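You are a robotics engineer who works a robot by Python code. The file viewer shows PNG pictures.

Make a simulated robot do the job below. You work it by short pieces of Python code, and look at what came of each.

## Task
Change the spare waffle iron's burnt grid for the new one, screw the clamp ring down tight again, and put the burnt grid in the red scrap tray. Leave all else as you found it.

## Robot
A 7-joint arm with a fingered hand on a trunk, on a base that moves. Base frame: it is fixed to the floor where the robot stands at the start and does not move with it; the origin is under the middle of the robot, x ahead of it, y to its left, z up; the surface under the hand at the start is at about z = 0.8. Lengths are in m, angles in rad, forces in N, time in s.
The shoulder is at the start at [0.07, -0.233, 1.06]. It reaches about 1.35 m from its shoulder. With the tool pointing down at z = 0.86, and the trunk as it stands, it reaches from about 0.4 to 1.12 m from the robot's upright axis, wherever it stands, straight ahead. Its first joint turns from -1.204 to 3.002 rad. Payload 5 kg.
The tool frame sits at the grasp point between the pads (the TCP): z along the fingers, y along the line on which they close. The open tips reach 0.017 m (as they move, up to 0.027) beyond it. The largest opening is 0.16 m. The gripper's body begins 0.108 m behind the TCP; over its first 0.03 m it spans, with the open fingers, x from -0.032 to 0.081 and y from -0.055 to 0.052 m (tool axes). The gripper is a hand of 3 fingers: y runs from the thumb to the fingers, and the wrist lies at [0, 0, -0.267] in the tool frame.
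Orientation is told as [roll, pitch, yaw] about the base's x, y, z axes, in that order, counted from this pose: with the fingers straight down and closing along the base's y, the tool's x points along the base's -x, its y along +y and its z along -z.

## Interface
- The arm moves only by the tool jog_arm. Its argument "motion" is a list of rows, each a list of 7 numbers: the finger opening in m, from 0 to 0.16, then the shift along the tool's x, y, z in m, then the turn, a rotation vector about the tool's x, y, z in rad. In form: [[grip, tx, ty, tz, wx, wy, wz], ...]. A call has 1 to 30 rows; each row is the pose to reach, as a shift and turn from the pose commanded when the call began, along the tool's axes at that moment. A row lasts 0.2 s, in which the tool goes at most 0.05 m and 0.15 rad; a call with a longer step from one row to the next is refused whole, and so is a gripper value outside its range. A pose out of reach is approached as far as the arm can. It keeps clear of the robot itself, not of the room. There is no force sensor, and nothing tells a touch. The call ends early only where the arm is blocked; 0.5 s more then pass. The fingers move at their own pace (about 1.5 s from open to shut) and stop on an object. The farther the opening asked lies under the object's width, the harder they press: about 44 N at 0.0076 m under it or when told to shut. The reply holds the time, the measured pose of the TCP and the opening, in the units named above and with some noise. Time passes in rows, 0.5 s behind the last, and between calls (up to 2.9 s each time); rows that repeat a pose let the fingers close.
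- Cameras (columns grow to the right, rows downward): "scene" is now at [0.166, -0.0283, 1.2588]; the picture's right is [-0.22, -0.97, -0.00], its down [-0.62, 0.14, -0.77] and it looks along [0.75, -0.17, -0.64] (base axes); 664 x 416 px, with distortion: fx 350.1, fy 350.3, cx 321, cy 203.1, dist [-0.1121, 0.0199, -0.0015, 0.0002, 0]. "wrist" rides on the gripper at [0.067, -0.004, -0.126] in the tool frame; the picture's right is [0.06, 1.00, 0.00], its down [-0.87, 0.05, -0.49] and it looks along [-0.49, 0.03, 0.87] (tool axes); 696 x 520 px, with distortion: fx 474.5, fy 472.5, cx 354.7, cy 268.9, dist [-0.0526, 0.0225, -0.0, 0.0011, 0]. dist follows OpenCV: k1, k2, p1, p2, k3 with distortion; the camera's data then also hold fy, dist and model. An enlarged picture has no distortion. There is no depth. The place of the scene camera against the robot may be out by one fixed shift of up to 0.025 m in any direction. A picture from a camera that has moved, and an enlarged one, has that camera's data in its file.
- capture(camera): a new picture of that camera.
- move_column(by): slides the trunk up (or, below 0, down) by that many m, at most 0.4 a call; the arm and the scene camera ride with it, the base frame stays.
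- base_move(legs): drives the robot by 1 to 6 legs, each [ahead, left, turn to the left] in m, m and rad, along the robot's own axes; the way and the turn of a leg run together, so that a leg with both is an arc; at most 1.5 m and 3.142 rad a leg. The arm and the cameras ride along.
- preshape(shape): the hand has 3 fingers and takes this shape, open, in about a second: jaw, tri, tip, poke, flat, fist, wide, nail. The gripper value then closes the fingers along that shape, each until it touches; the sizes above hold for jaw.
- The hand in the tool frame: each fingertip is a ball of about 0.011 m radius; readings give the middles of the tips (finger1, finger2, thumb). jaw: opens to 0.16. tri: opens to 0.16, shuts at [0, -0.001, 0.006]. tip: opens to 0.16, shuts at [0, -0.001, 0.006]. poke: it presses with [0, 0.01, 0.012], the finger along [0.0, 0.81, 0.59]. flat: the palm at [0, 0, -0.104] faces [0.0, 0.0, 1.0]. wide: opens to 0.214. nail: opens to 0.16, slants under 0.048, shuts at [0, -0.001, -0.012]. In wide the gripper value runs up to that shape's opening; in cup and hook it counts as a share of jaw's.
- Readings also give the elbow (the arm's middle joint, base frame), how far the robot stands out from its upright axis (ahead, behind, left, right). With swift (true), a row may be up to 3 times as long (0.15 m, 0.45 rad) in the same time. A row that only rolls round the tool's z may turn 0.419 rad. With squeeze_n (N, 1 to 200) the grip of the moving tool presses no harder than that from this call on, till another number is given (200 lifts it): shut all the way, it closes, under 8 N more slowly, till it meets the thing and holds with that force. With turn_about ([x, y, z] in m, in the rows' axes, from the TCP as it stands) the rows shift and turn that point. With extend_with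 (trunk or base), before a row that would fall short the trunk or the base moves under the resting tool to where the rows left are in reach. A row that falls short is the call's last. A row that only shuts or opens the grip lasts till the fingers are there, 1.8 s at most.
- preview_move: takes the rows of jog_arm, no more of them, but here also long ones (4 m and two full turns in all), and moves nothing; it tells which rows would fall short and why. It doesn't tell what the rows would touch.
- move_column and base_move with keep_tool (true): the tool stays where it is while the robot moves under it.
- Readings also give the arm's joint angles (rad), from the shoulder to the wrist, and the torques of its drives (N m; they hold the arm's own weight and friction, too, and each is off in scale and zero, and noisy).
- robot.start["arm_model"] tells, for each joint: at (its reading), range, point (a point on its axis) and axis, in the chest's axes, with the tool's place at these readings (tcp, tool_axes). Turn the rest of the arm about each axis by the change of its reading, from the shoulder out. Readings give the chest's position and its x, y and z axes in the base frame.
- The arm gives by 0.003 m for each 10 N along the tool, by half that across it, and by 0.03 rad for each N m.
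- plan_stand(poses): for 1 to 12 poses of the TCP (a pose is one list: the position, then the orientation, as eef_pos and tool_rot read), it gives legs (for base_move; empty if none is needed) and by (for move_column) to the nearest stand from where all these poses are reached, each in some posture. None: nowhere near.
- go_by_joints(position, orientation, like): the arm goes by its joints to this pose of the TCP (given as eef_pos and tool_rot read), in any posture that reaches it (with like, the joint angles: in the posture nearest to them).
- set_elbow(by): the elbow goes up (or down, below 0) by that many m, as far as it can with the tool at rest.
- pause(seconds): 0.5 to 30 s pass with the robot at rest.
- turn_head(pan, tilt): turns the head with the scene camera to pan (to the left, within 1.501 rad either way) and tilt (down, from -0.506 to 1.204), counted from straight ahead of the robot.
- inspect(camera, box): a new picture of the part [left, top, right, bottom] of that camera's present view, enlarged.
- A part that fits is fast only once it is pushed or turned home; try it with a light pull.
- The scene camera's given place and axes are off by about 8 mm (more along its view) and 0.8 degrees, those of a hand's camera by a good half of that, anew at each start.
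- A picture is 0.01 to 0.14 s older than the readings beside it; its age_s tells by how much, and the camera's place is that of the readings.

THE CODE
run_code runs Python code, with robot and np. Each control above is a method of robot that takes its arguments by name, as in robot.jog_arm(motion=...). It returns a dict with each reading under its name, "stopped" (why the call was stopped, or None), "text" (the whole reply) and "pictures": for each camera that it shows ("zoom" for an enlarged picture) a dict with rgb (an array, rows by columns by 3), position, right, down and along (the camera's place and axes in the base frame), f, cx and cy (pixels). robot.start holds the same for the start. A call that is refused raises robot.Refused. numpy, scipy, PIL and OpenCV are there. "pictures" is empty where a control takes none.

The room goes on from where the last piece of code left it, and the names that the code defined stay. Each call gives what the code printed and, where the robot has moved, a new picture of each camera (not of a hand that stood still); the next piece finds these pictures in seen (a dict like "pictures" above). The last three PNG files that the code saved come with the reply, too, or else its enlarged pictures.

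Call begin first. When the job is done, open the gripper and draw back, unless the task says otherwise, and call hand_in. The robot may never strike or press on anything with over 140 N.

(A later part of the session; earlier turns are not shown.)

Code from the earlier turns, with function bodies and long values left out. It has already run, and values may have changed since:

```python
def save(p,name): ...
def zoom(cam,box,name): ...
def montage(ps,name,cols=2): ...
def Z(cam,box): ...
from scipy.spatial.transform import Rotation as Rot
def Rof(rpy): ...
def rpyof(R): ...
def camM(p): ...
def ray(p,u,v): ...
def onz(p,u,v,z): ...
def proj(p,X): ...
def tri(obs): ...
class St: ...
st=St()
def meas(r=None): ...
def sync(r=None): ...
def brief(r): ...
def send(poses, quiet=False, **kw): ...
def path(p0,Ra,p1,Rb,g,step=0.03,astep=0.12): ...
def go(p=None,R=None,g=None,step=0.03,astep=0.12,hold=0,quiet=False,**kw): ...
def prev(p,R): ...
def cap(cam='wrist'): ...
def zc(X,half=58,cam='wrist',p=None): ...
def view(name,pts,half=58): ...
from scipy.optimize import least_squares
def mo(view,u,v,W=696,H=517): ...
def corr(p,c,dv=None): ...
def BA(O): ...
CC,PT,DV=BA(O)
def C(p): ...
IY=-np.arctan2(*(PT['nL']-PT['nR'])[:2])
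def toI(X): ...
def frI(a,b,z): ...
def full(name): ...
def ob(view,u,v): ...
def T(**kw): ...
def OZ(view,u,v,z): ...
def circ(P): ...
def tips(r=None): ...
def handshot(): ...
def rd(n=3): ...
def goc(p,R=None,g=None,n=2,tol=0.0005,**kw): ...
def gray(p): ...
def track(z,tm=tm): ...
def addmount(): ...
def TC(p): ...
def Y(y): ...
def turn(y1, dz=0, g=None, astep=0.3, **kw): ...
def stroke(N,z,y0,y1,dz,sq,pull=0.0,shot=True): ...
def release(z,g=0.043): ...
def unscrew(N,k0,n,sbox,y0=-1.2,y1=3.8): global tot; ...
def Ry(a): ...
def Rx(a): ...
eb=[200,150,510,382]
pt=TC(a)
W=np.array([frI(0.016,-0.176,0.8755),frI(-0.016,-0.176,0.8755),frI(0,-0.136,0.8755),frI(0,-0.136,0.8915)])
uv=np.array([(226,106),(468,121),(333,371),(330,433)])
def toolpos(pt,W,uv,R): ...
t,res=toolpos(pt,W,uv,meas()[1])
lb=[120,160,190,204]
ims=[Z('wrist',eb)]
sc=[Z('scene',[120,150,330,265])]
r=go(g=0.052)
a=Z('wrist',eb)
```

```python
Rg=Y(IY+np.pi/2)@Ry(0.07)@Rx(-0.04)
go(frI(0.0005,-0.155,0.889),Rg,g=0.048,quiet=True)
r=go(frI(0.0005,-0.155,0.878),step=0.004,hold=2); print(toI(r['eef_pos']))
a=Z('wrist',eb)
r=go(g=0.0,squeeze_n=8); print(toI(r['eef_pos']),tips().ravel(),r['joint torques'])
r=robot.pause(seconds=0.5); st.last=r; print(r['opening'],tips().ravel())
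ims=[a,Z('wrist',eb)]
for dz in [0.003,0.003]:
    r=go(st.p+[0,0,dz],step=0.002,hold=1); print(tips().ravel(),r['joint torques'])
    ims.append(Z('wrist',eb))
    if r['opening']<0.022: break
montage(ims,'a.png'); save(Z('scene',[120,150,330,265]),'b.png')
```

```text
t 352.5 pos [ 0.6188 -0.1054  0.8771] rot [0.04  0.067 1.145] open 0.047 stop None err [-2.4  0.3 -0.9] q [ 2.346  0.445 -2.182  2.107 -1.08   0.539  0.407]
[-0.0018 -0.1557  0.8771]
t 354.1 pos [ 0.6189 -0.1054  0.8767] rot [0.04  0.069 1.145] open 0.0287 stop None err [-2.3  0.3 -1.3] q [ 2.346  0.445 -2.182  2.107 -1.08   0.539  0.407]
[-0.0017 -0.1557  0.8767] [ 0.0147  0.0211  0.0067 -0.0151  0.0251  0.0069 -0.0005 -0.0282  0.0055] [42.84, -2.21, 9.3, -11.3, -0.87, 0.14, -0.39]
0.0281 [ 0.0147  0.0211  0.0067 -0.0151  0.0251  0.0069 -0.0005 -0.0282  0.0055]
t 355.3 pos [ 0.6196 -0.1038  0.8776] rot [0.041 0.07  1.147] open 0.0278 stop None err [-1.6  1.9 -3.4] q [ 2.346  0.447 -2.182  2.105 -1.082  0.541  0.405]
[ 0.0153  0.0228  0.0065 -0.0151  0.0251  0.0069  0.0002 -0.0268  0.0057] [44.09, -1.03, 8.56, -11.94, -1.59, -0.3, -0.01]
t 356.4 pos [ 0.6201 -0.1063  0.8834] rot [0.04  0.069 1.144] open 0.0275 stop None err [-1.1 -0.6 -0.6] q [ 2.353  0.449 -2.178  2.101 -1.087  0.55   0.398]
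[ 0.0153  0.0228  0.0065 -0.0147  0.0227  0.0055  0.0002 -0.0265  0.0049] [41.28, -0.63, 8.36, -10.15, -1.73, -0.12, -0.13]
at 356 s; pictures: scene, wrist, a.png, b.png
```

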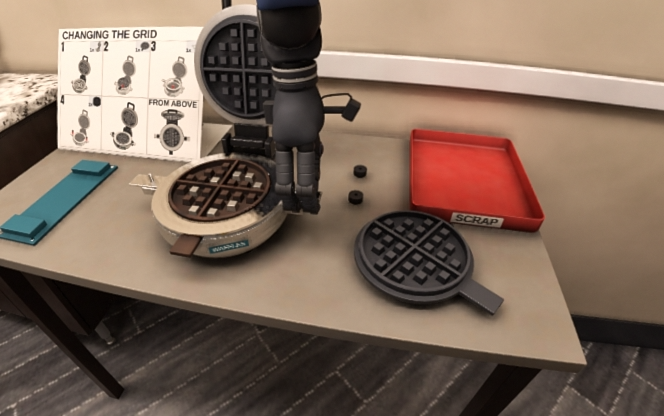

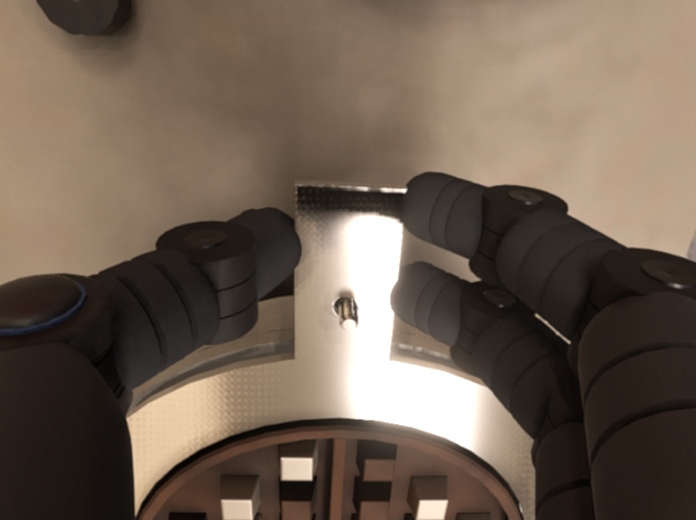

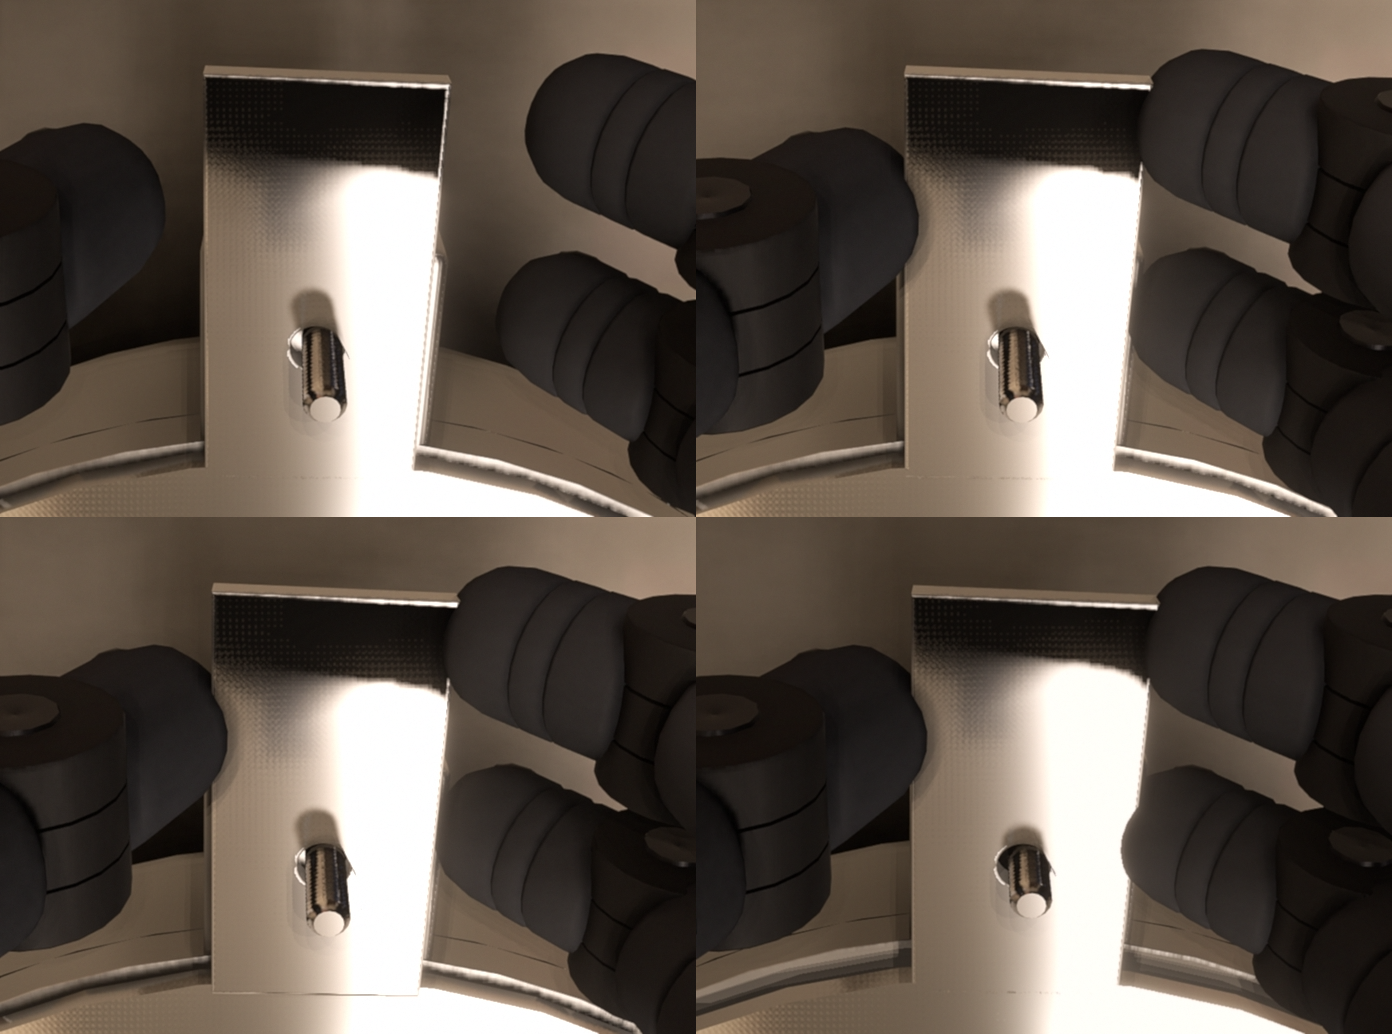

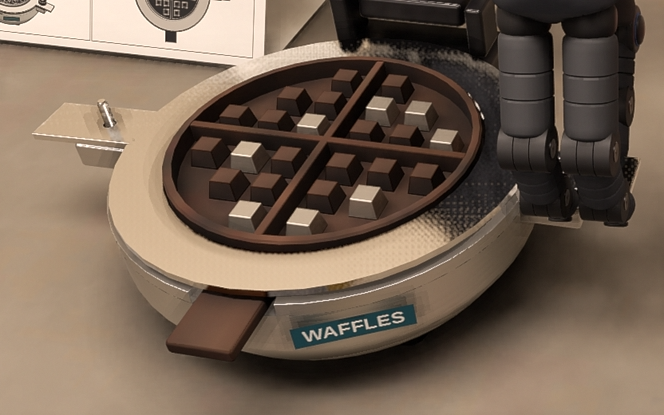

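```python
eb2=[190,160,520,470]
ims=[Z('wrist',eb2)]; sc=[]
for sq in [14,20,26]:
    r=go(g=0.0,squeeze_n=sq,hold=4); print(sq,tips().ravel(),r['joint torques'])
    ims.append(Z('wrist',eb2)); sc.append(Z('scene',[120,150,330,265]))
    if r['opening']<0.02: break
montage(ims,'a.png'); montage(sc[-1:]+[Z('scene',lb)],'b.png')
```

```text
t 357.5 pos [ 0.62   -0.1067  0.8832] rot [0.043 0.068 1.146] open 0.0269 stop None err [-1.2 -1.  -0.8] q [ 2.353  0.45  -2.18   2.101 -1.086  0.55   0.398]
14 [ 0.0153  0.0228  0.0065 -0.0147  0.0222  0.006  -0.0001 -0.025   0.0049] [42.35, -1.27, 8.43, -10.1, -2.03, -0.34, -0.21]
t 358.6 pos [ 0.62   -0.1067  0.8832] rot [0.043 0.068 1.146] open 0.0269 stop None err [-1.2 -1.  -0.8] q [ 2.353  0.45  -2.18   2.101 -1.086  0.55   0.398]
20 [ 0.0153  0.0228  0.0065 -0.0147  0.0222  0.006  -0.0001 -0.025   0.0049] [41.25, -2.31, 7.89, -12.36, -1.71, -0.32, -0.14]
t 360.1 pos [ 0.62   -0.1068  0.8834] rot [0.043 0.068 1.146] open 0.0275 stop None err [-1.2 -1.1 -0.6] q [ 2.353  0.45  -2.18   2.101 -1.087  0.55   0.398]
26 [ 0.0153  0.0228  0.0065 -0.0147  0.0222  0.006  -0.0001 -0.025   0.0049] [42.23, -1.75, 8.26, -10.58, -1.52, -0.39, -0.24]
at 360 s; pictures: scene, wrist, a.png, b.png
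```

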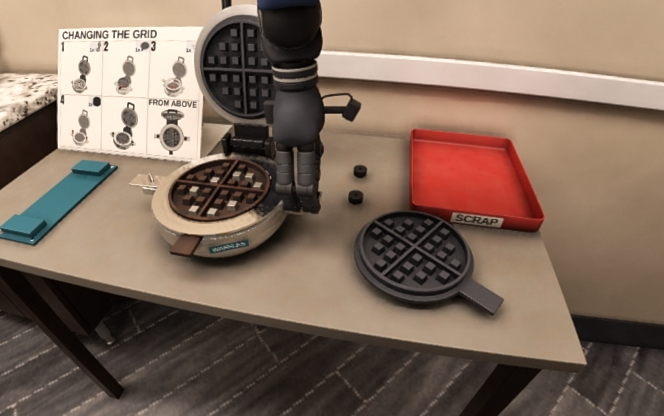

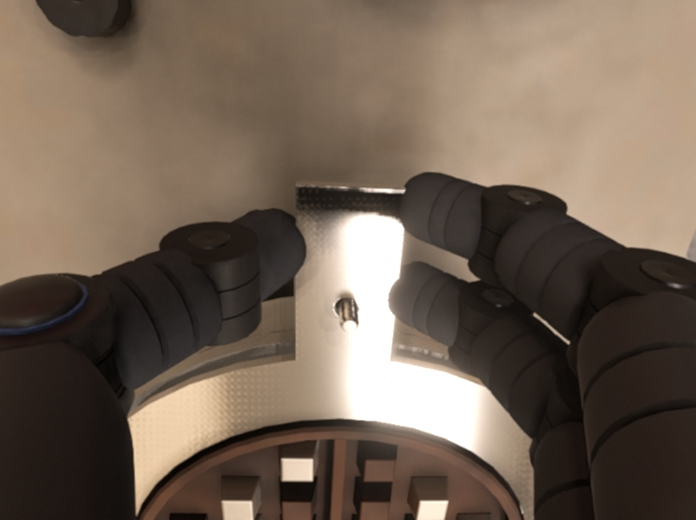

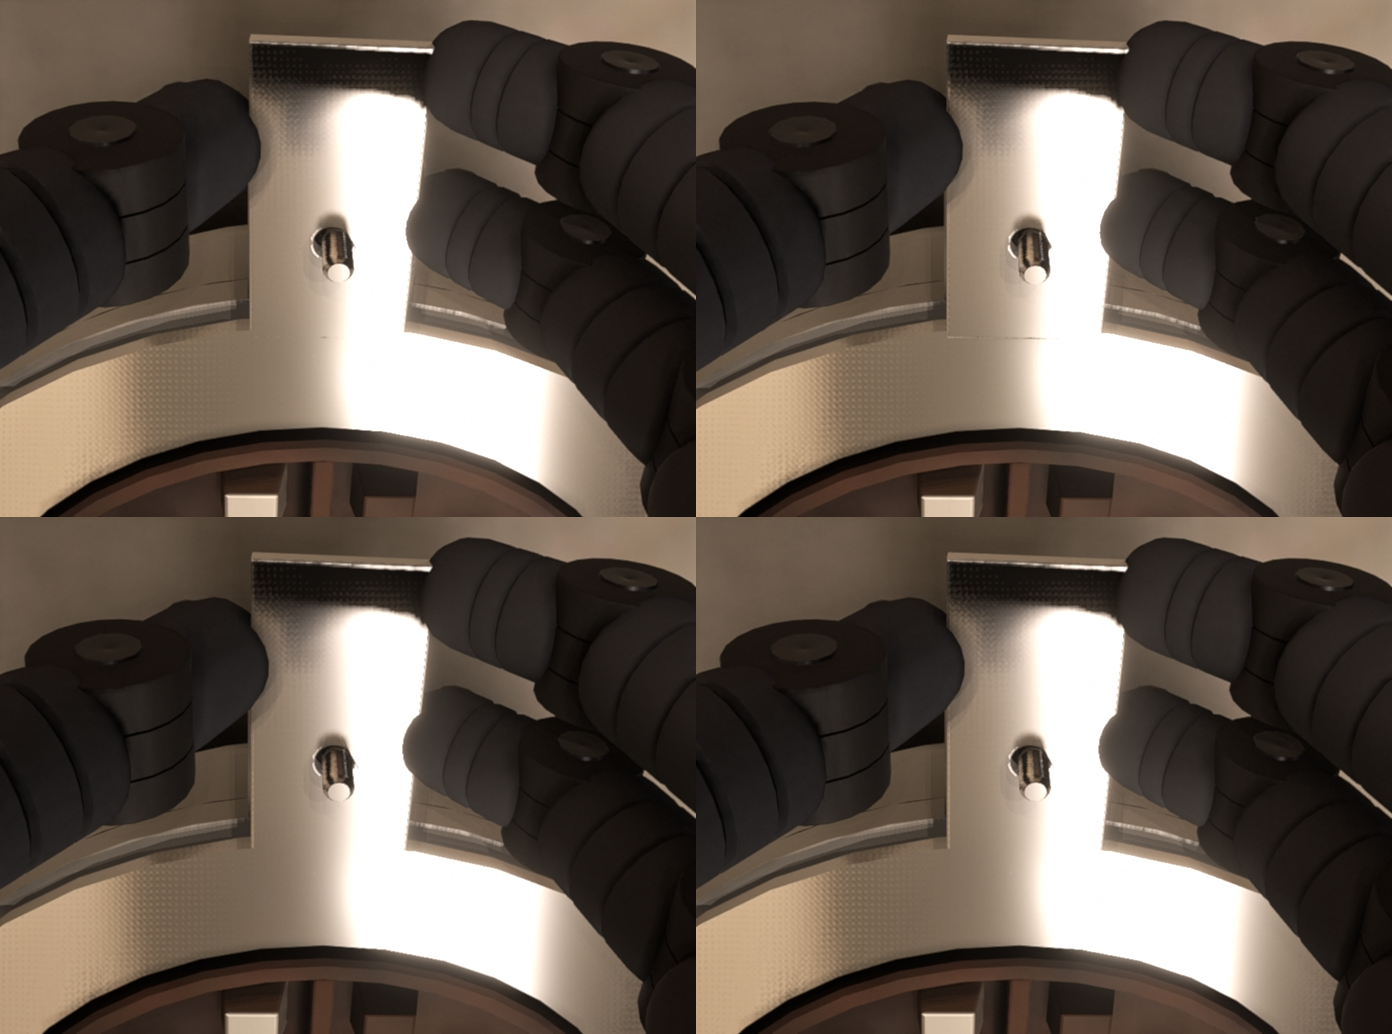

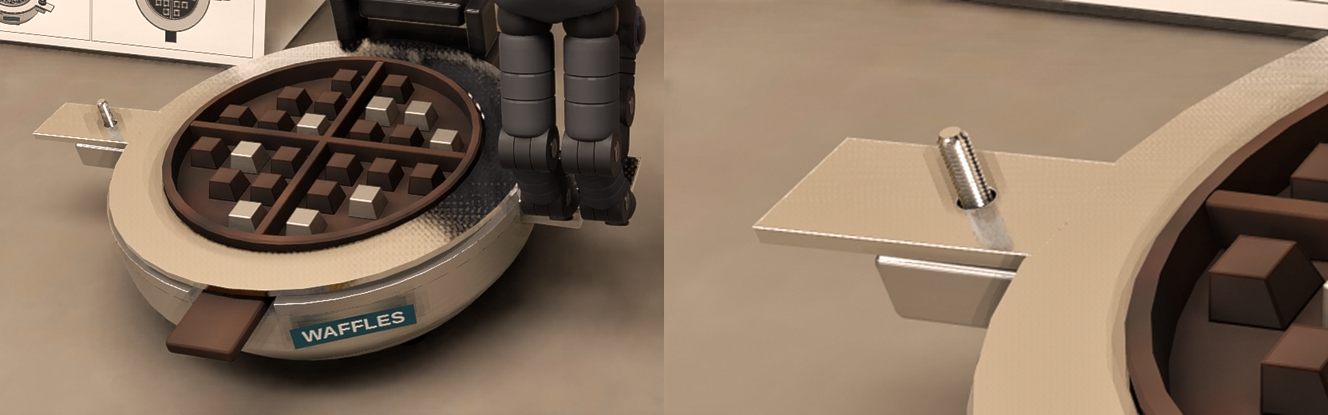

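```python
ims=[]; sc=[]
for k in range(3):
    r=go(R=st.R@Ry(-0.02),astep=0.01,hold=2); print(tips().ravel(),r['joint torques'])
    ims.append(Z('wrist',eb2)); sc.append(Z('scene',lb))
    if r['opening']<0.02: break
sc.append(Z('scene',[120,150,330,265]))
montage(ims,'a.png'); montage(sc,'b.png')
```

```text
t 361.3 pos [ 0.62   -0.1065  0.8831] rot [0.042 0.05  1.144] open 0.0275 stop None err [-1.2 -0.8 -0.9] q [ 2.351  0.463 -2.175  2.108 -1.079  0.539  0.403]
[ 0.0153  0.0228  0.0065 -0.0147  0.0222  0.006  -0.0001 -0.025   0.0049] [41.39, -2.47, 8.92, -10.39, -0.84, -0.29, -0.17]
t 362.4 pos [ 0.6199 -0.1067  0.883 ] rot [0.041 0.031 1.144] open 0.0275 stop None err [-1.3 -1.  -1. ] q [ 2.349  0.478 -2.171  2.117 -1.068  0.529  0.407]
[ 0.0153  0.0228  0.0065 -0.0147  0.0222  0.006  -0.0001 -0.025   0.0049] [41.8, -3.17, 9.07, -11.06, -0.93, -0.39, -0.11]
t 363.4 pos [ 0.6203 -0.1071  0.8831] rot [0.042 0.014 1.142] open 0.0269 stop None err [-0.9 -1.4 -0.9] q [ 2.358  0.489 -2.178  2.126 -1.049  0.52   0.41 ]
[ 0.0153  0.0228  0.0065 -0.0147  0.0222  0.006  -0.0001 -0.025   0.0049] [40.7, -2.69, 9.06, -9.77, -1.16, -0.07, -0.2]
at 363 s; pictures: scene, wrist, a.png, b.png
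```

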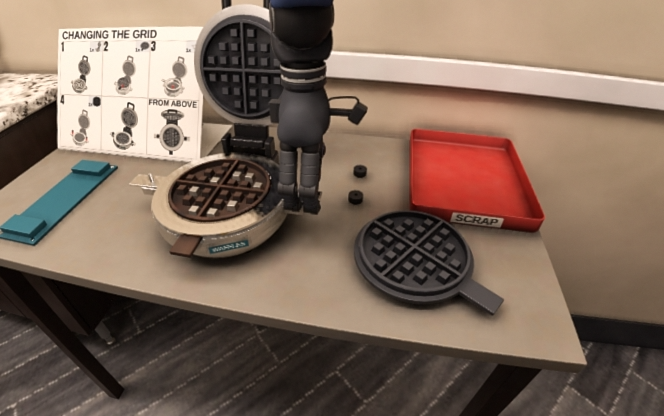

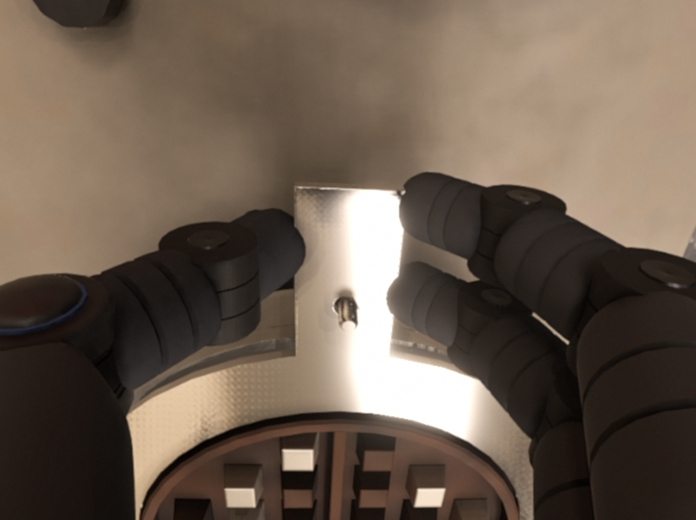

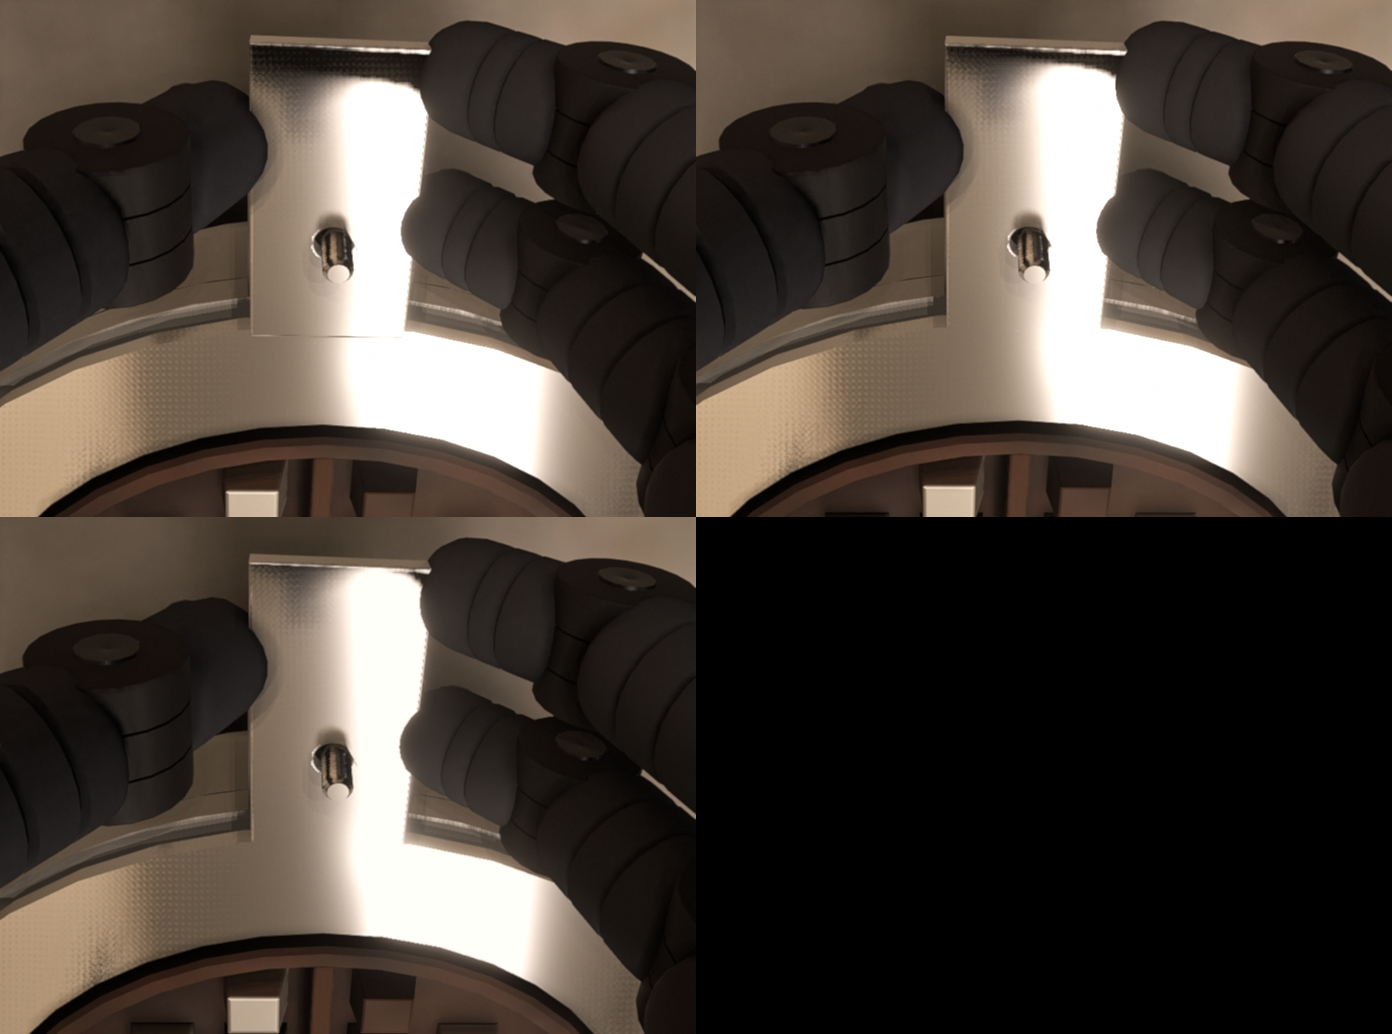

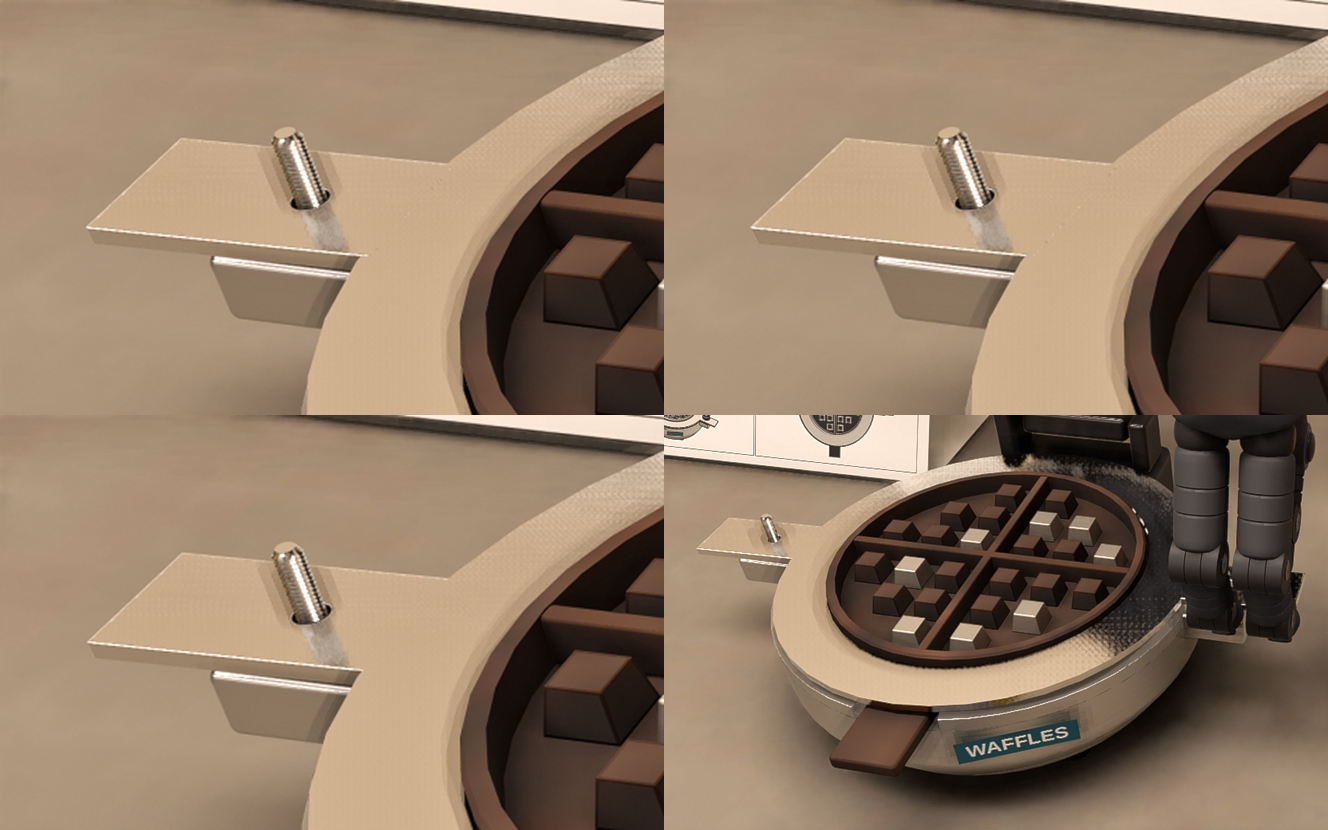

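```python
ims=[]; sc=[]
r=go(g=0.0,squeeze_n=200,hold=4); print(tips().ravel(),r['joint torques'])
ims.append(Z('wrist',eb2)); sc.append(Z('scene',lb))
for k in range(2):
    if r['opening']<0.02: break
    r=go(R=st.R@Ry(-0.03),astep=0.03); print(tips().ravel(),r['joint torques'])
    sc.append(Z('scene',lb)); ims.append(Z('wrist',eb2))
r=robot.pause(seconds=2); st.last=r; sc.append(Z('scene',lb)); ims.append(Z('wrist',eb2)); print(tips().ravel(),r['joint torques'])
montage(ims,'a.png'); montage(sc,'b.png')
```

```text
t 364.5 pos [ 0.6203 -0.1073  0.8829] rot [0.045 0.013 1.141] open 0.0269 stop None err [-0.9 -1.6 -1.1] q [ 2.356  0.49  -2.178  2.126 -1.049  0.52   0.41 ]
[ 0.0152  0.0224  0.0061 -0.0147  0.0222  0.006   0.0004 -0.0242  0.0035] [39.83, -1.66, 8.94, -9.44, -1.69, -0.03, -0.14]
t 365.0 pos [ 0.6206 -0.1076  0.8828] rot [ 0.042 -0.015  1.139] open 0.0269 stop None err [-0.6 -1.9 -1.2] q [ 2.354  0.511 -2.175  2.136 -1.037  0.503  0.414]
[ 0.0152  0.0224  0.0061 -0.0147  0.0222  0.006   0.0004 -0.0242  0.0035] [40.75, -4.83, 7.41, -9.42, -2.05, -0.22, -0.12]
t 365.6 pos [ 0.6208 -0.1068  0.884 ] rot [ 0.044 -0.048  1.138] open 0.0269 stop None err [-0.4 -1.1  0. ] q [ 2.353  0.534 -2.169  2.147 -1.021  0.487  0.417]
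[ 0.0152  0.0224  0.0061 -0.0147  0.0222  0.006  -0.0001 -0.025   0.0041] [40.31, -3.78, 9.09, -9.36, -0.42, -0.07, -0.15]
[ 0.0152  0.0224  0.0061 -0.0147  0.0222  0.006  -0.0001 -0.025   0.0041] [38.94, -5.07, 9.7, -9.34, -0.91, 0.03, -0.2]
at 368 s; pictures: scene, wrist, a.png, b.png
```

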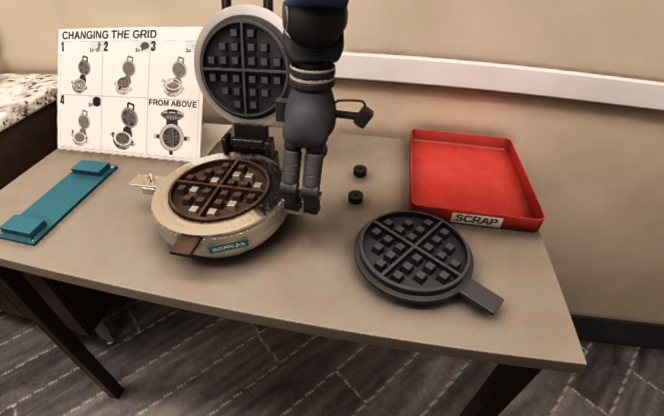

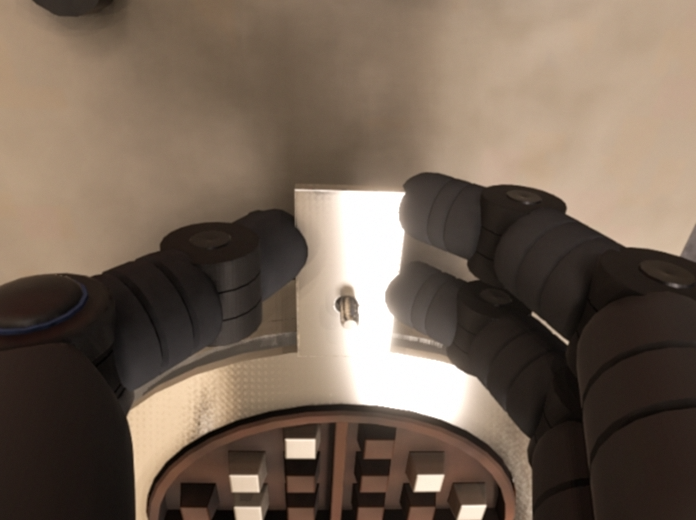

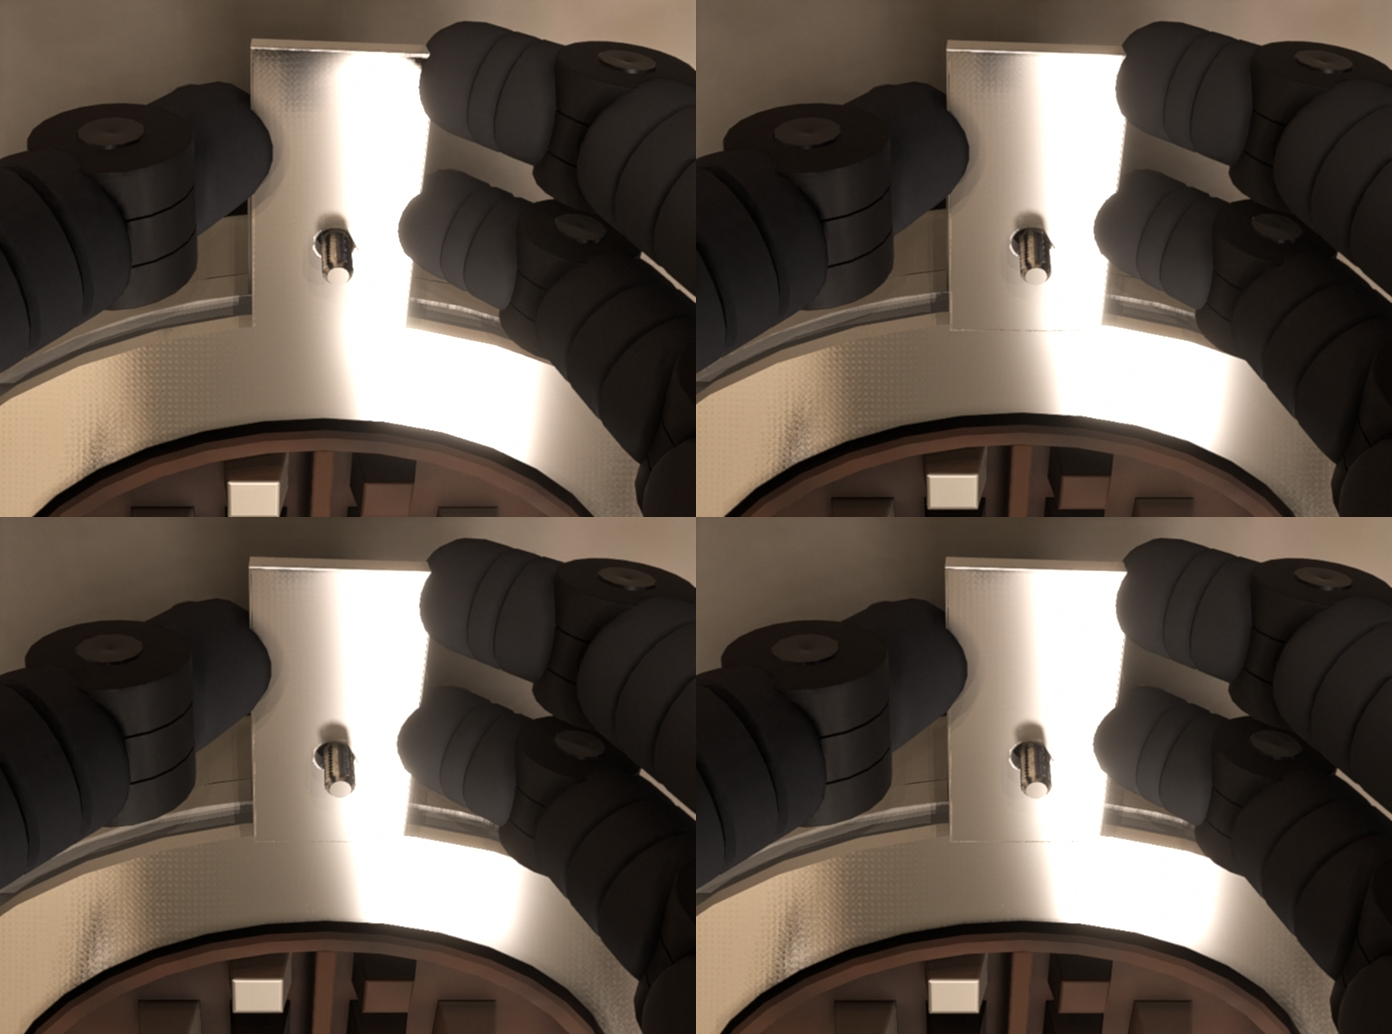

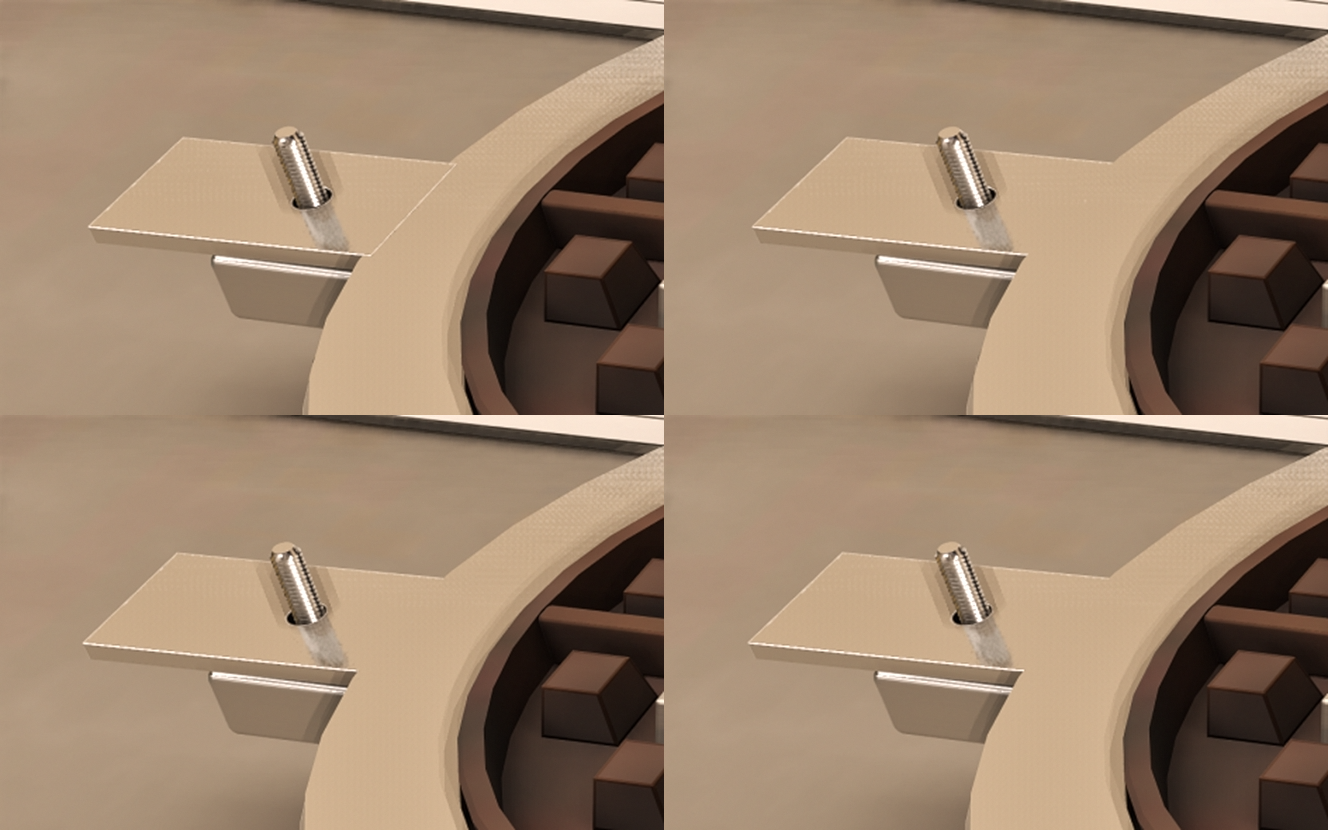

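```python
def pivot(dR,piv=(0,0,0.006),shift=(0,0,0),astep=0.03,hold=0,quiet=False,**kw):
    # rotate by rotvec dR (tool axes) about the tool point piv, plus world shift
    dR=np.array(dR,float); piv=np.array(piv,float); c=st.p+st.R@piv; shift=np.array(shift,float)
    n=int(max(1,np.ceil(np.linalg.norm(dR)/astep),np.ceil(np.linalg.norm(shift)/0.004)))
    P=[]
    for k in range(1,n+1):
        R=st.R@Rot.from_rotvec(dR*k/n).as_matrix(); P.append((c+shift*k/n-R@piv,R,st.g))
    return send(P+[P[-1]]*hold,quiet=quiet,**kw)
ims=[]; sc=[]
r=pivot([0,0.12,0],shift=(0,0,0.002)); print(tips().ravel(),r['joint torques'])
r=pivot([0,0.0,0],shift=(0,0,0.003)); print(tips().ravel(),r['joint torques'])
ims.append(Z('wrist',eb2))
for k in range(3):
    r=pivot([0,0.09,0]); print(tips().ravel(),r['joint torques'])
    ims.append(Z('wrist',eb2))
    if r['opening']<0.02: break
montage(ims,'a.png'); montage([Z('scene',lb),Z('scene',[255,165,345,230])],'b.png')
```

```text
t 368.7 pos [ 0.6216 -0.1042  0.885 ] rot [0.043 0.066 1.139] open 0.0273 stop None err [ 0.1  0.8 -1. ] q [ 2.354  0.45  -2.178  2.1   -1.084  0.553  0.403]
[ 0.0152  0.0224  0.0061 -0.015   0.0207  0.0057 -0.0001 -0.025   0.0041] [42.21, -2.83, 9.11, -9.14, -1.07, 0.13, -0.36]
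t 369.2 pos [ 0.6211 -0.1048  0.8886] rot [0.043 0.066 1.139] open 0.0269 stop None err [-0.4  0.2 -0.4] q [ 2.36   0.452 -2.176  2.1   -1.087  0.559  0.4  ]
[ 0.0152  0.0224  0.0061 -0.015   0.0207  0.0057 -0.0001 -0.025   0.0041] [41.21, -2.8, 8.96, -11.28, -1.33, 0.06, -0.24]
t 370.3 pos [ 0.622  -0.1045  0.8872] rot [0.037 0.154 1.146] open 0.0271 stop None err [ 0.2  0.1 -1.7] q [ 2.365  0.379 -2.199  2.063 -1.127  0.607  0.382]
[ 0.0152  0.0224  0.0061 -0.015   0.0207  0.0057 -0.0001 -0.025   0.0041] [40.2, 0.11, 7.1, -11.17, -1.83, 0.11, -0.2]
t 371.3 pos [ 0.6211 -0.1044  0.8884] rot [0.041 0.248 1.148] open 0.0266 stop None err [-0.9 -0.3 -0.4] q [ 2.363  0.307 -2.217  2.019 -1.18   0.66   0.353]
[ 0.0152  0.0224  0.0061 -0.015   0.0207  0.0057 -0.0003 -0.0238  0.0045] [42.85, 1.0, 7.07, -11.1, -1.32, -0.4, -0.22]
t 372.2 pos [ 0.6213 -0.1036  0.8892] rot [0.042 0.337 1.154] open 0.0261 stop None err [-0.9  0.   0.5] q [ 2.36   0.239 -2.238  1.981 -1.232  0.71   0.314]
[ 0.0146  0.0233  0.006  -0.0145  0.0184  0.0064 -0.0003 -0.0238  0.0045] [40.82, 2.28, 5.12, -9.88, -1.66, -0.49, -0.38]
at 372 s; pictures: scene, wrist, a.png, b.png
```

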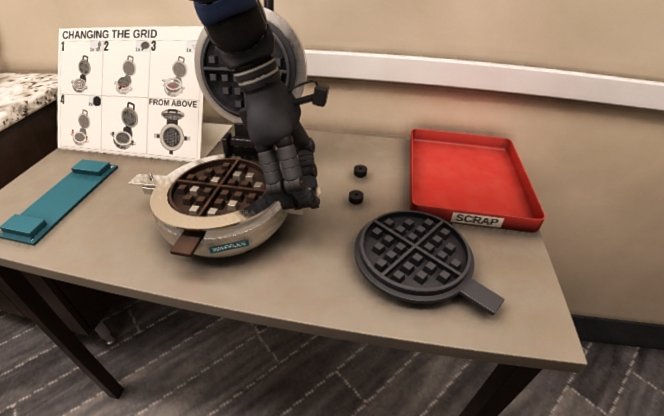

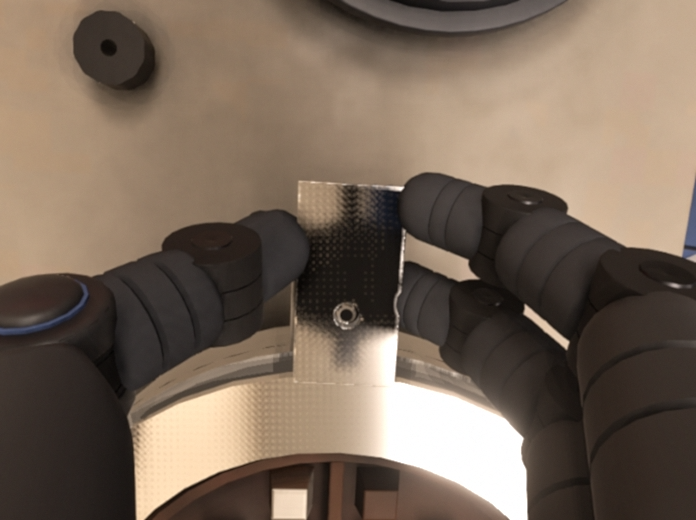

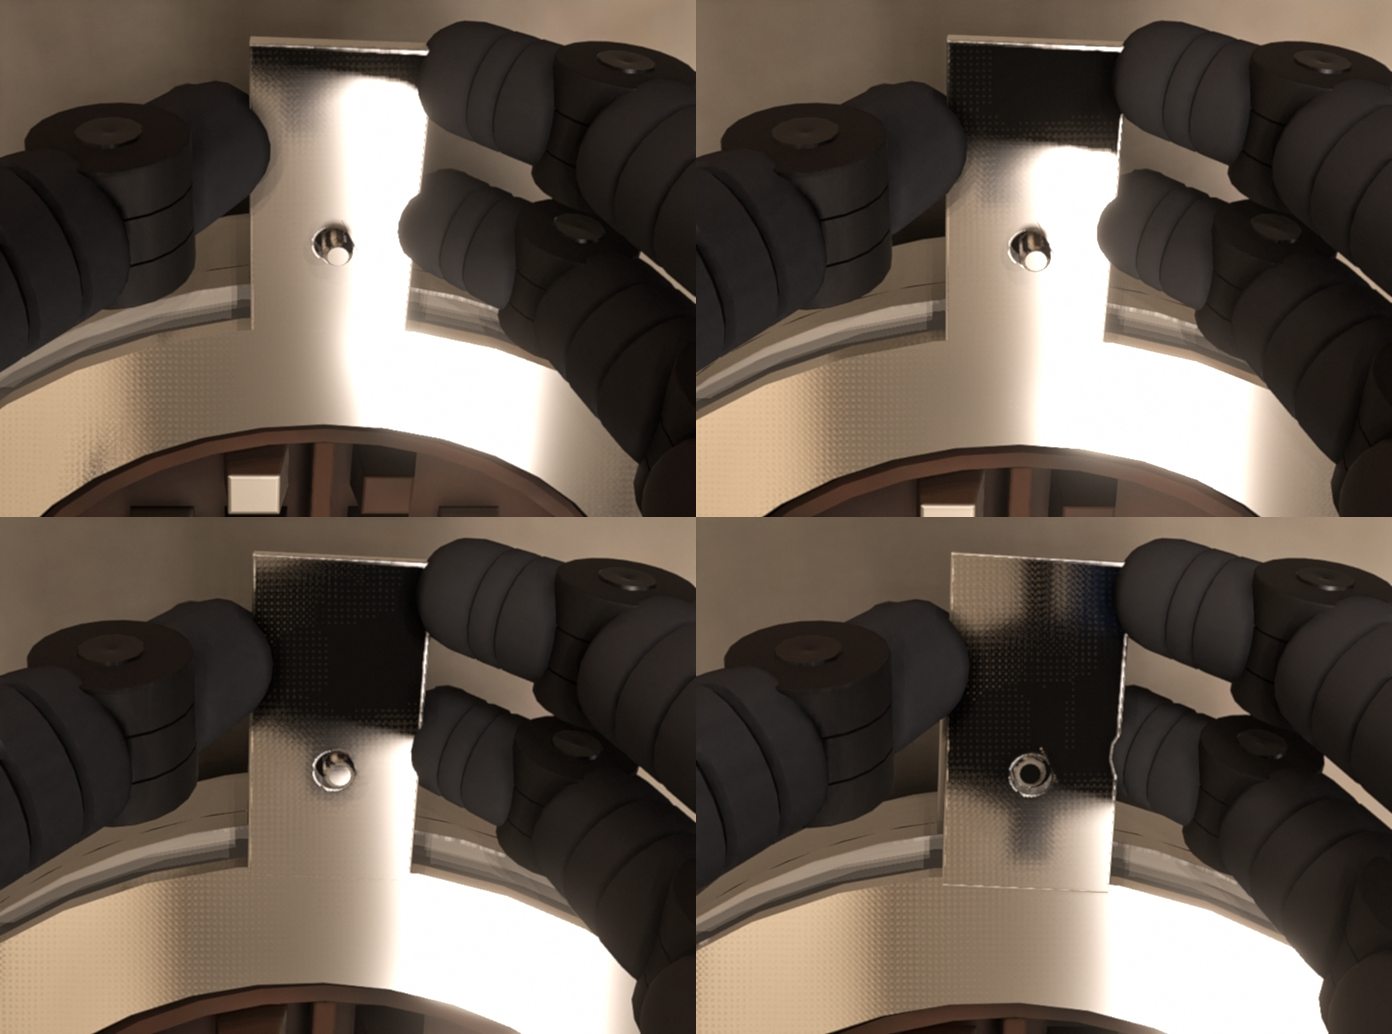

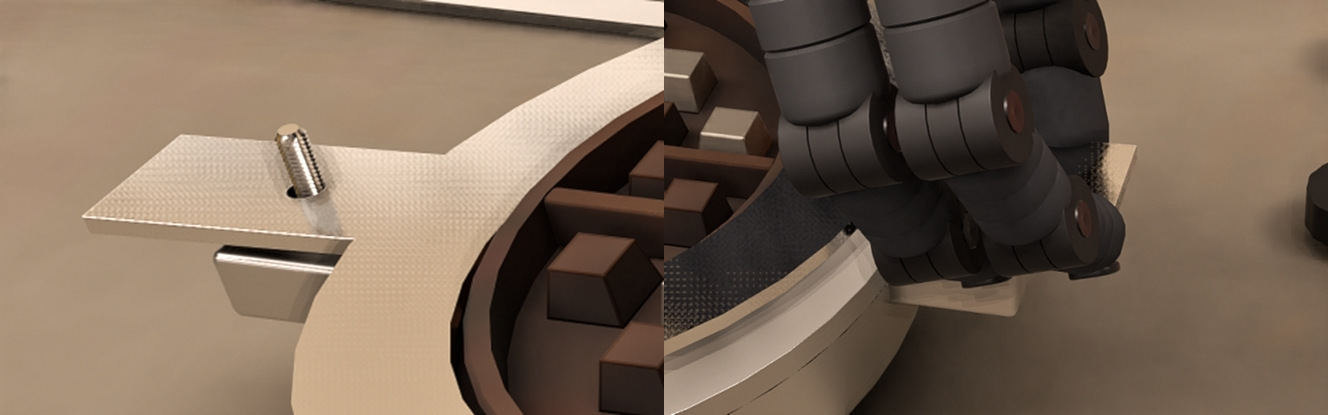

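```python
ims=[]; sc=[]
for k in range(3):
    r=pivot([0.015,-0.025,0],astep=0.015,hold=1); print(tips().ravel(),r['joint torques'])
    ims.append(Z('wrist',eb2)); sc.append(Z('scene',[120,150,330,265]))
    if r['opening']<0.02: break
r=robot.pause(seconds=2); st.last=r; sc.append(Z('scene',[120,150,330,265])); ims.append(Z('wrist',eb2)); print(tips().ravel(),r['joint torques'])
montage(ims,'a.png'); montage(sc,'b.png')
```

```text
t 372.9 pos [ 0.6209 -0.1039  0.8893] rot [0.03  0.322 1.15 ] open 0.026 stop None err [-1.1 -0.2  0.6] q [ 2.363  0.251 -2.231  1.995 -1.225  0.689  0.328]
[ 0.0146  0.0233  0.006  -0.0145  0.0184  0.0064 -0.0003 -0.0238  0.0045] [42.17, 2.15, 6.68, -11.52, -1.73, -0.64, -0.51]
t 373.6 pos [ 0.6196 -0.1047  0.8898] rot [0.015 0.301 1.149] open 0.026 stop None err [-2.3 -0.9  1. ] q [ 2.365  0.262 -2.224  2.011 -1.215  0.668  0.344]
[ 0.0146  0.0233  0.006  -0.0145  0.0184  0.0064 -0.0003 -0.0238  0.0045] [41.69, 1.39, 6.75, -12.02, -0.9, -0.65, -0.23]
t 374.3 pos [ 0.6193 -0.1049  0.8896] rot [0.001 0.269 1.15 ] open 0.0264 stop None err [-2.5 -1.   0.8] q [ 2.368  0.286 -2.213  2.032 -1.197  0.637  0.363]
[ 0.0147  0.0231  0.0048 -0.0145  0.0184  0.0064 -0.0003 -0.0238  0.0045] [39.38, -0.22, 6.84, -12.13, -1.03, -0.86, -0.19]
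[ 0.0147  0.0231  0.0048 -0.0145  0.0184  0.0064 -0.0003 -0.0238  0.0045] [41.06, 0.6, 6.53, -11.72, -0.8, -0.87, -0.26]
at 376 s; pictures: scene, wrist, a.png, b.png
```

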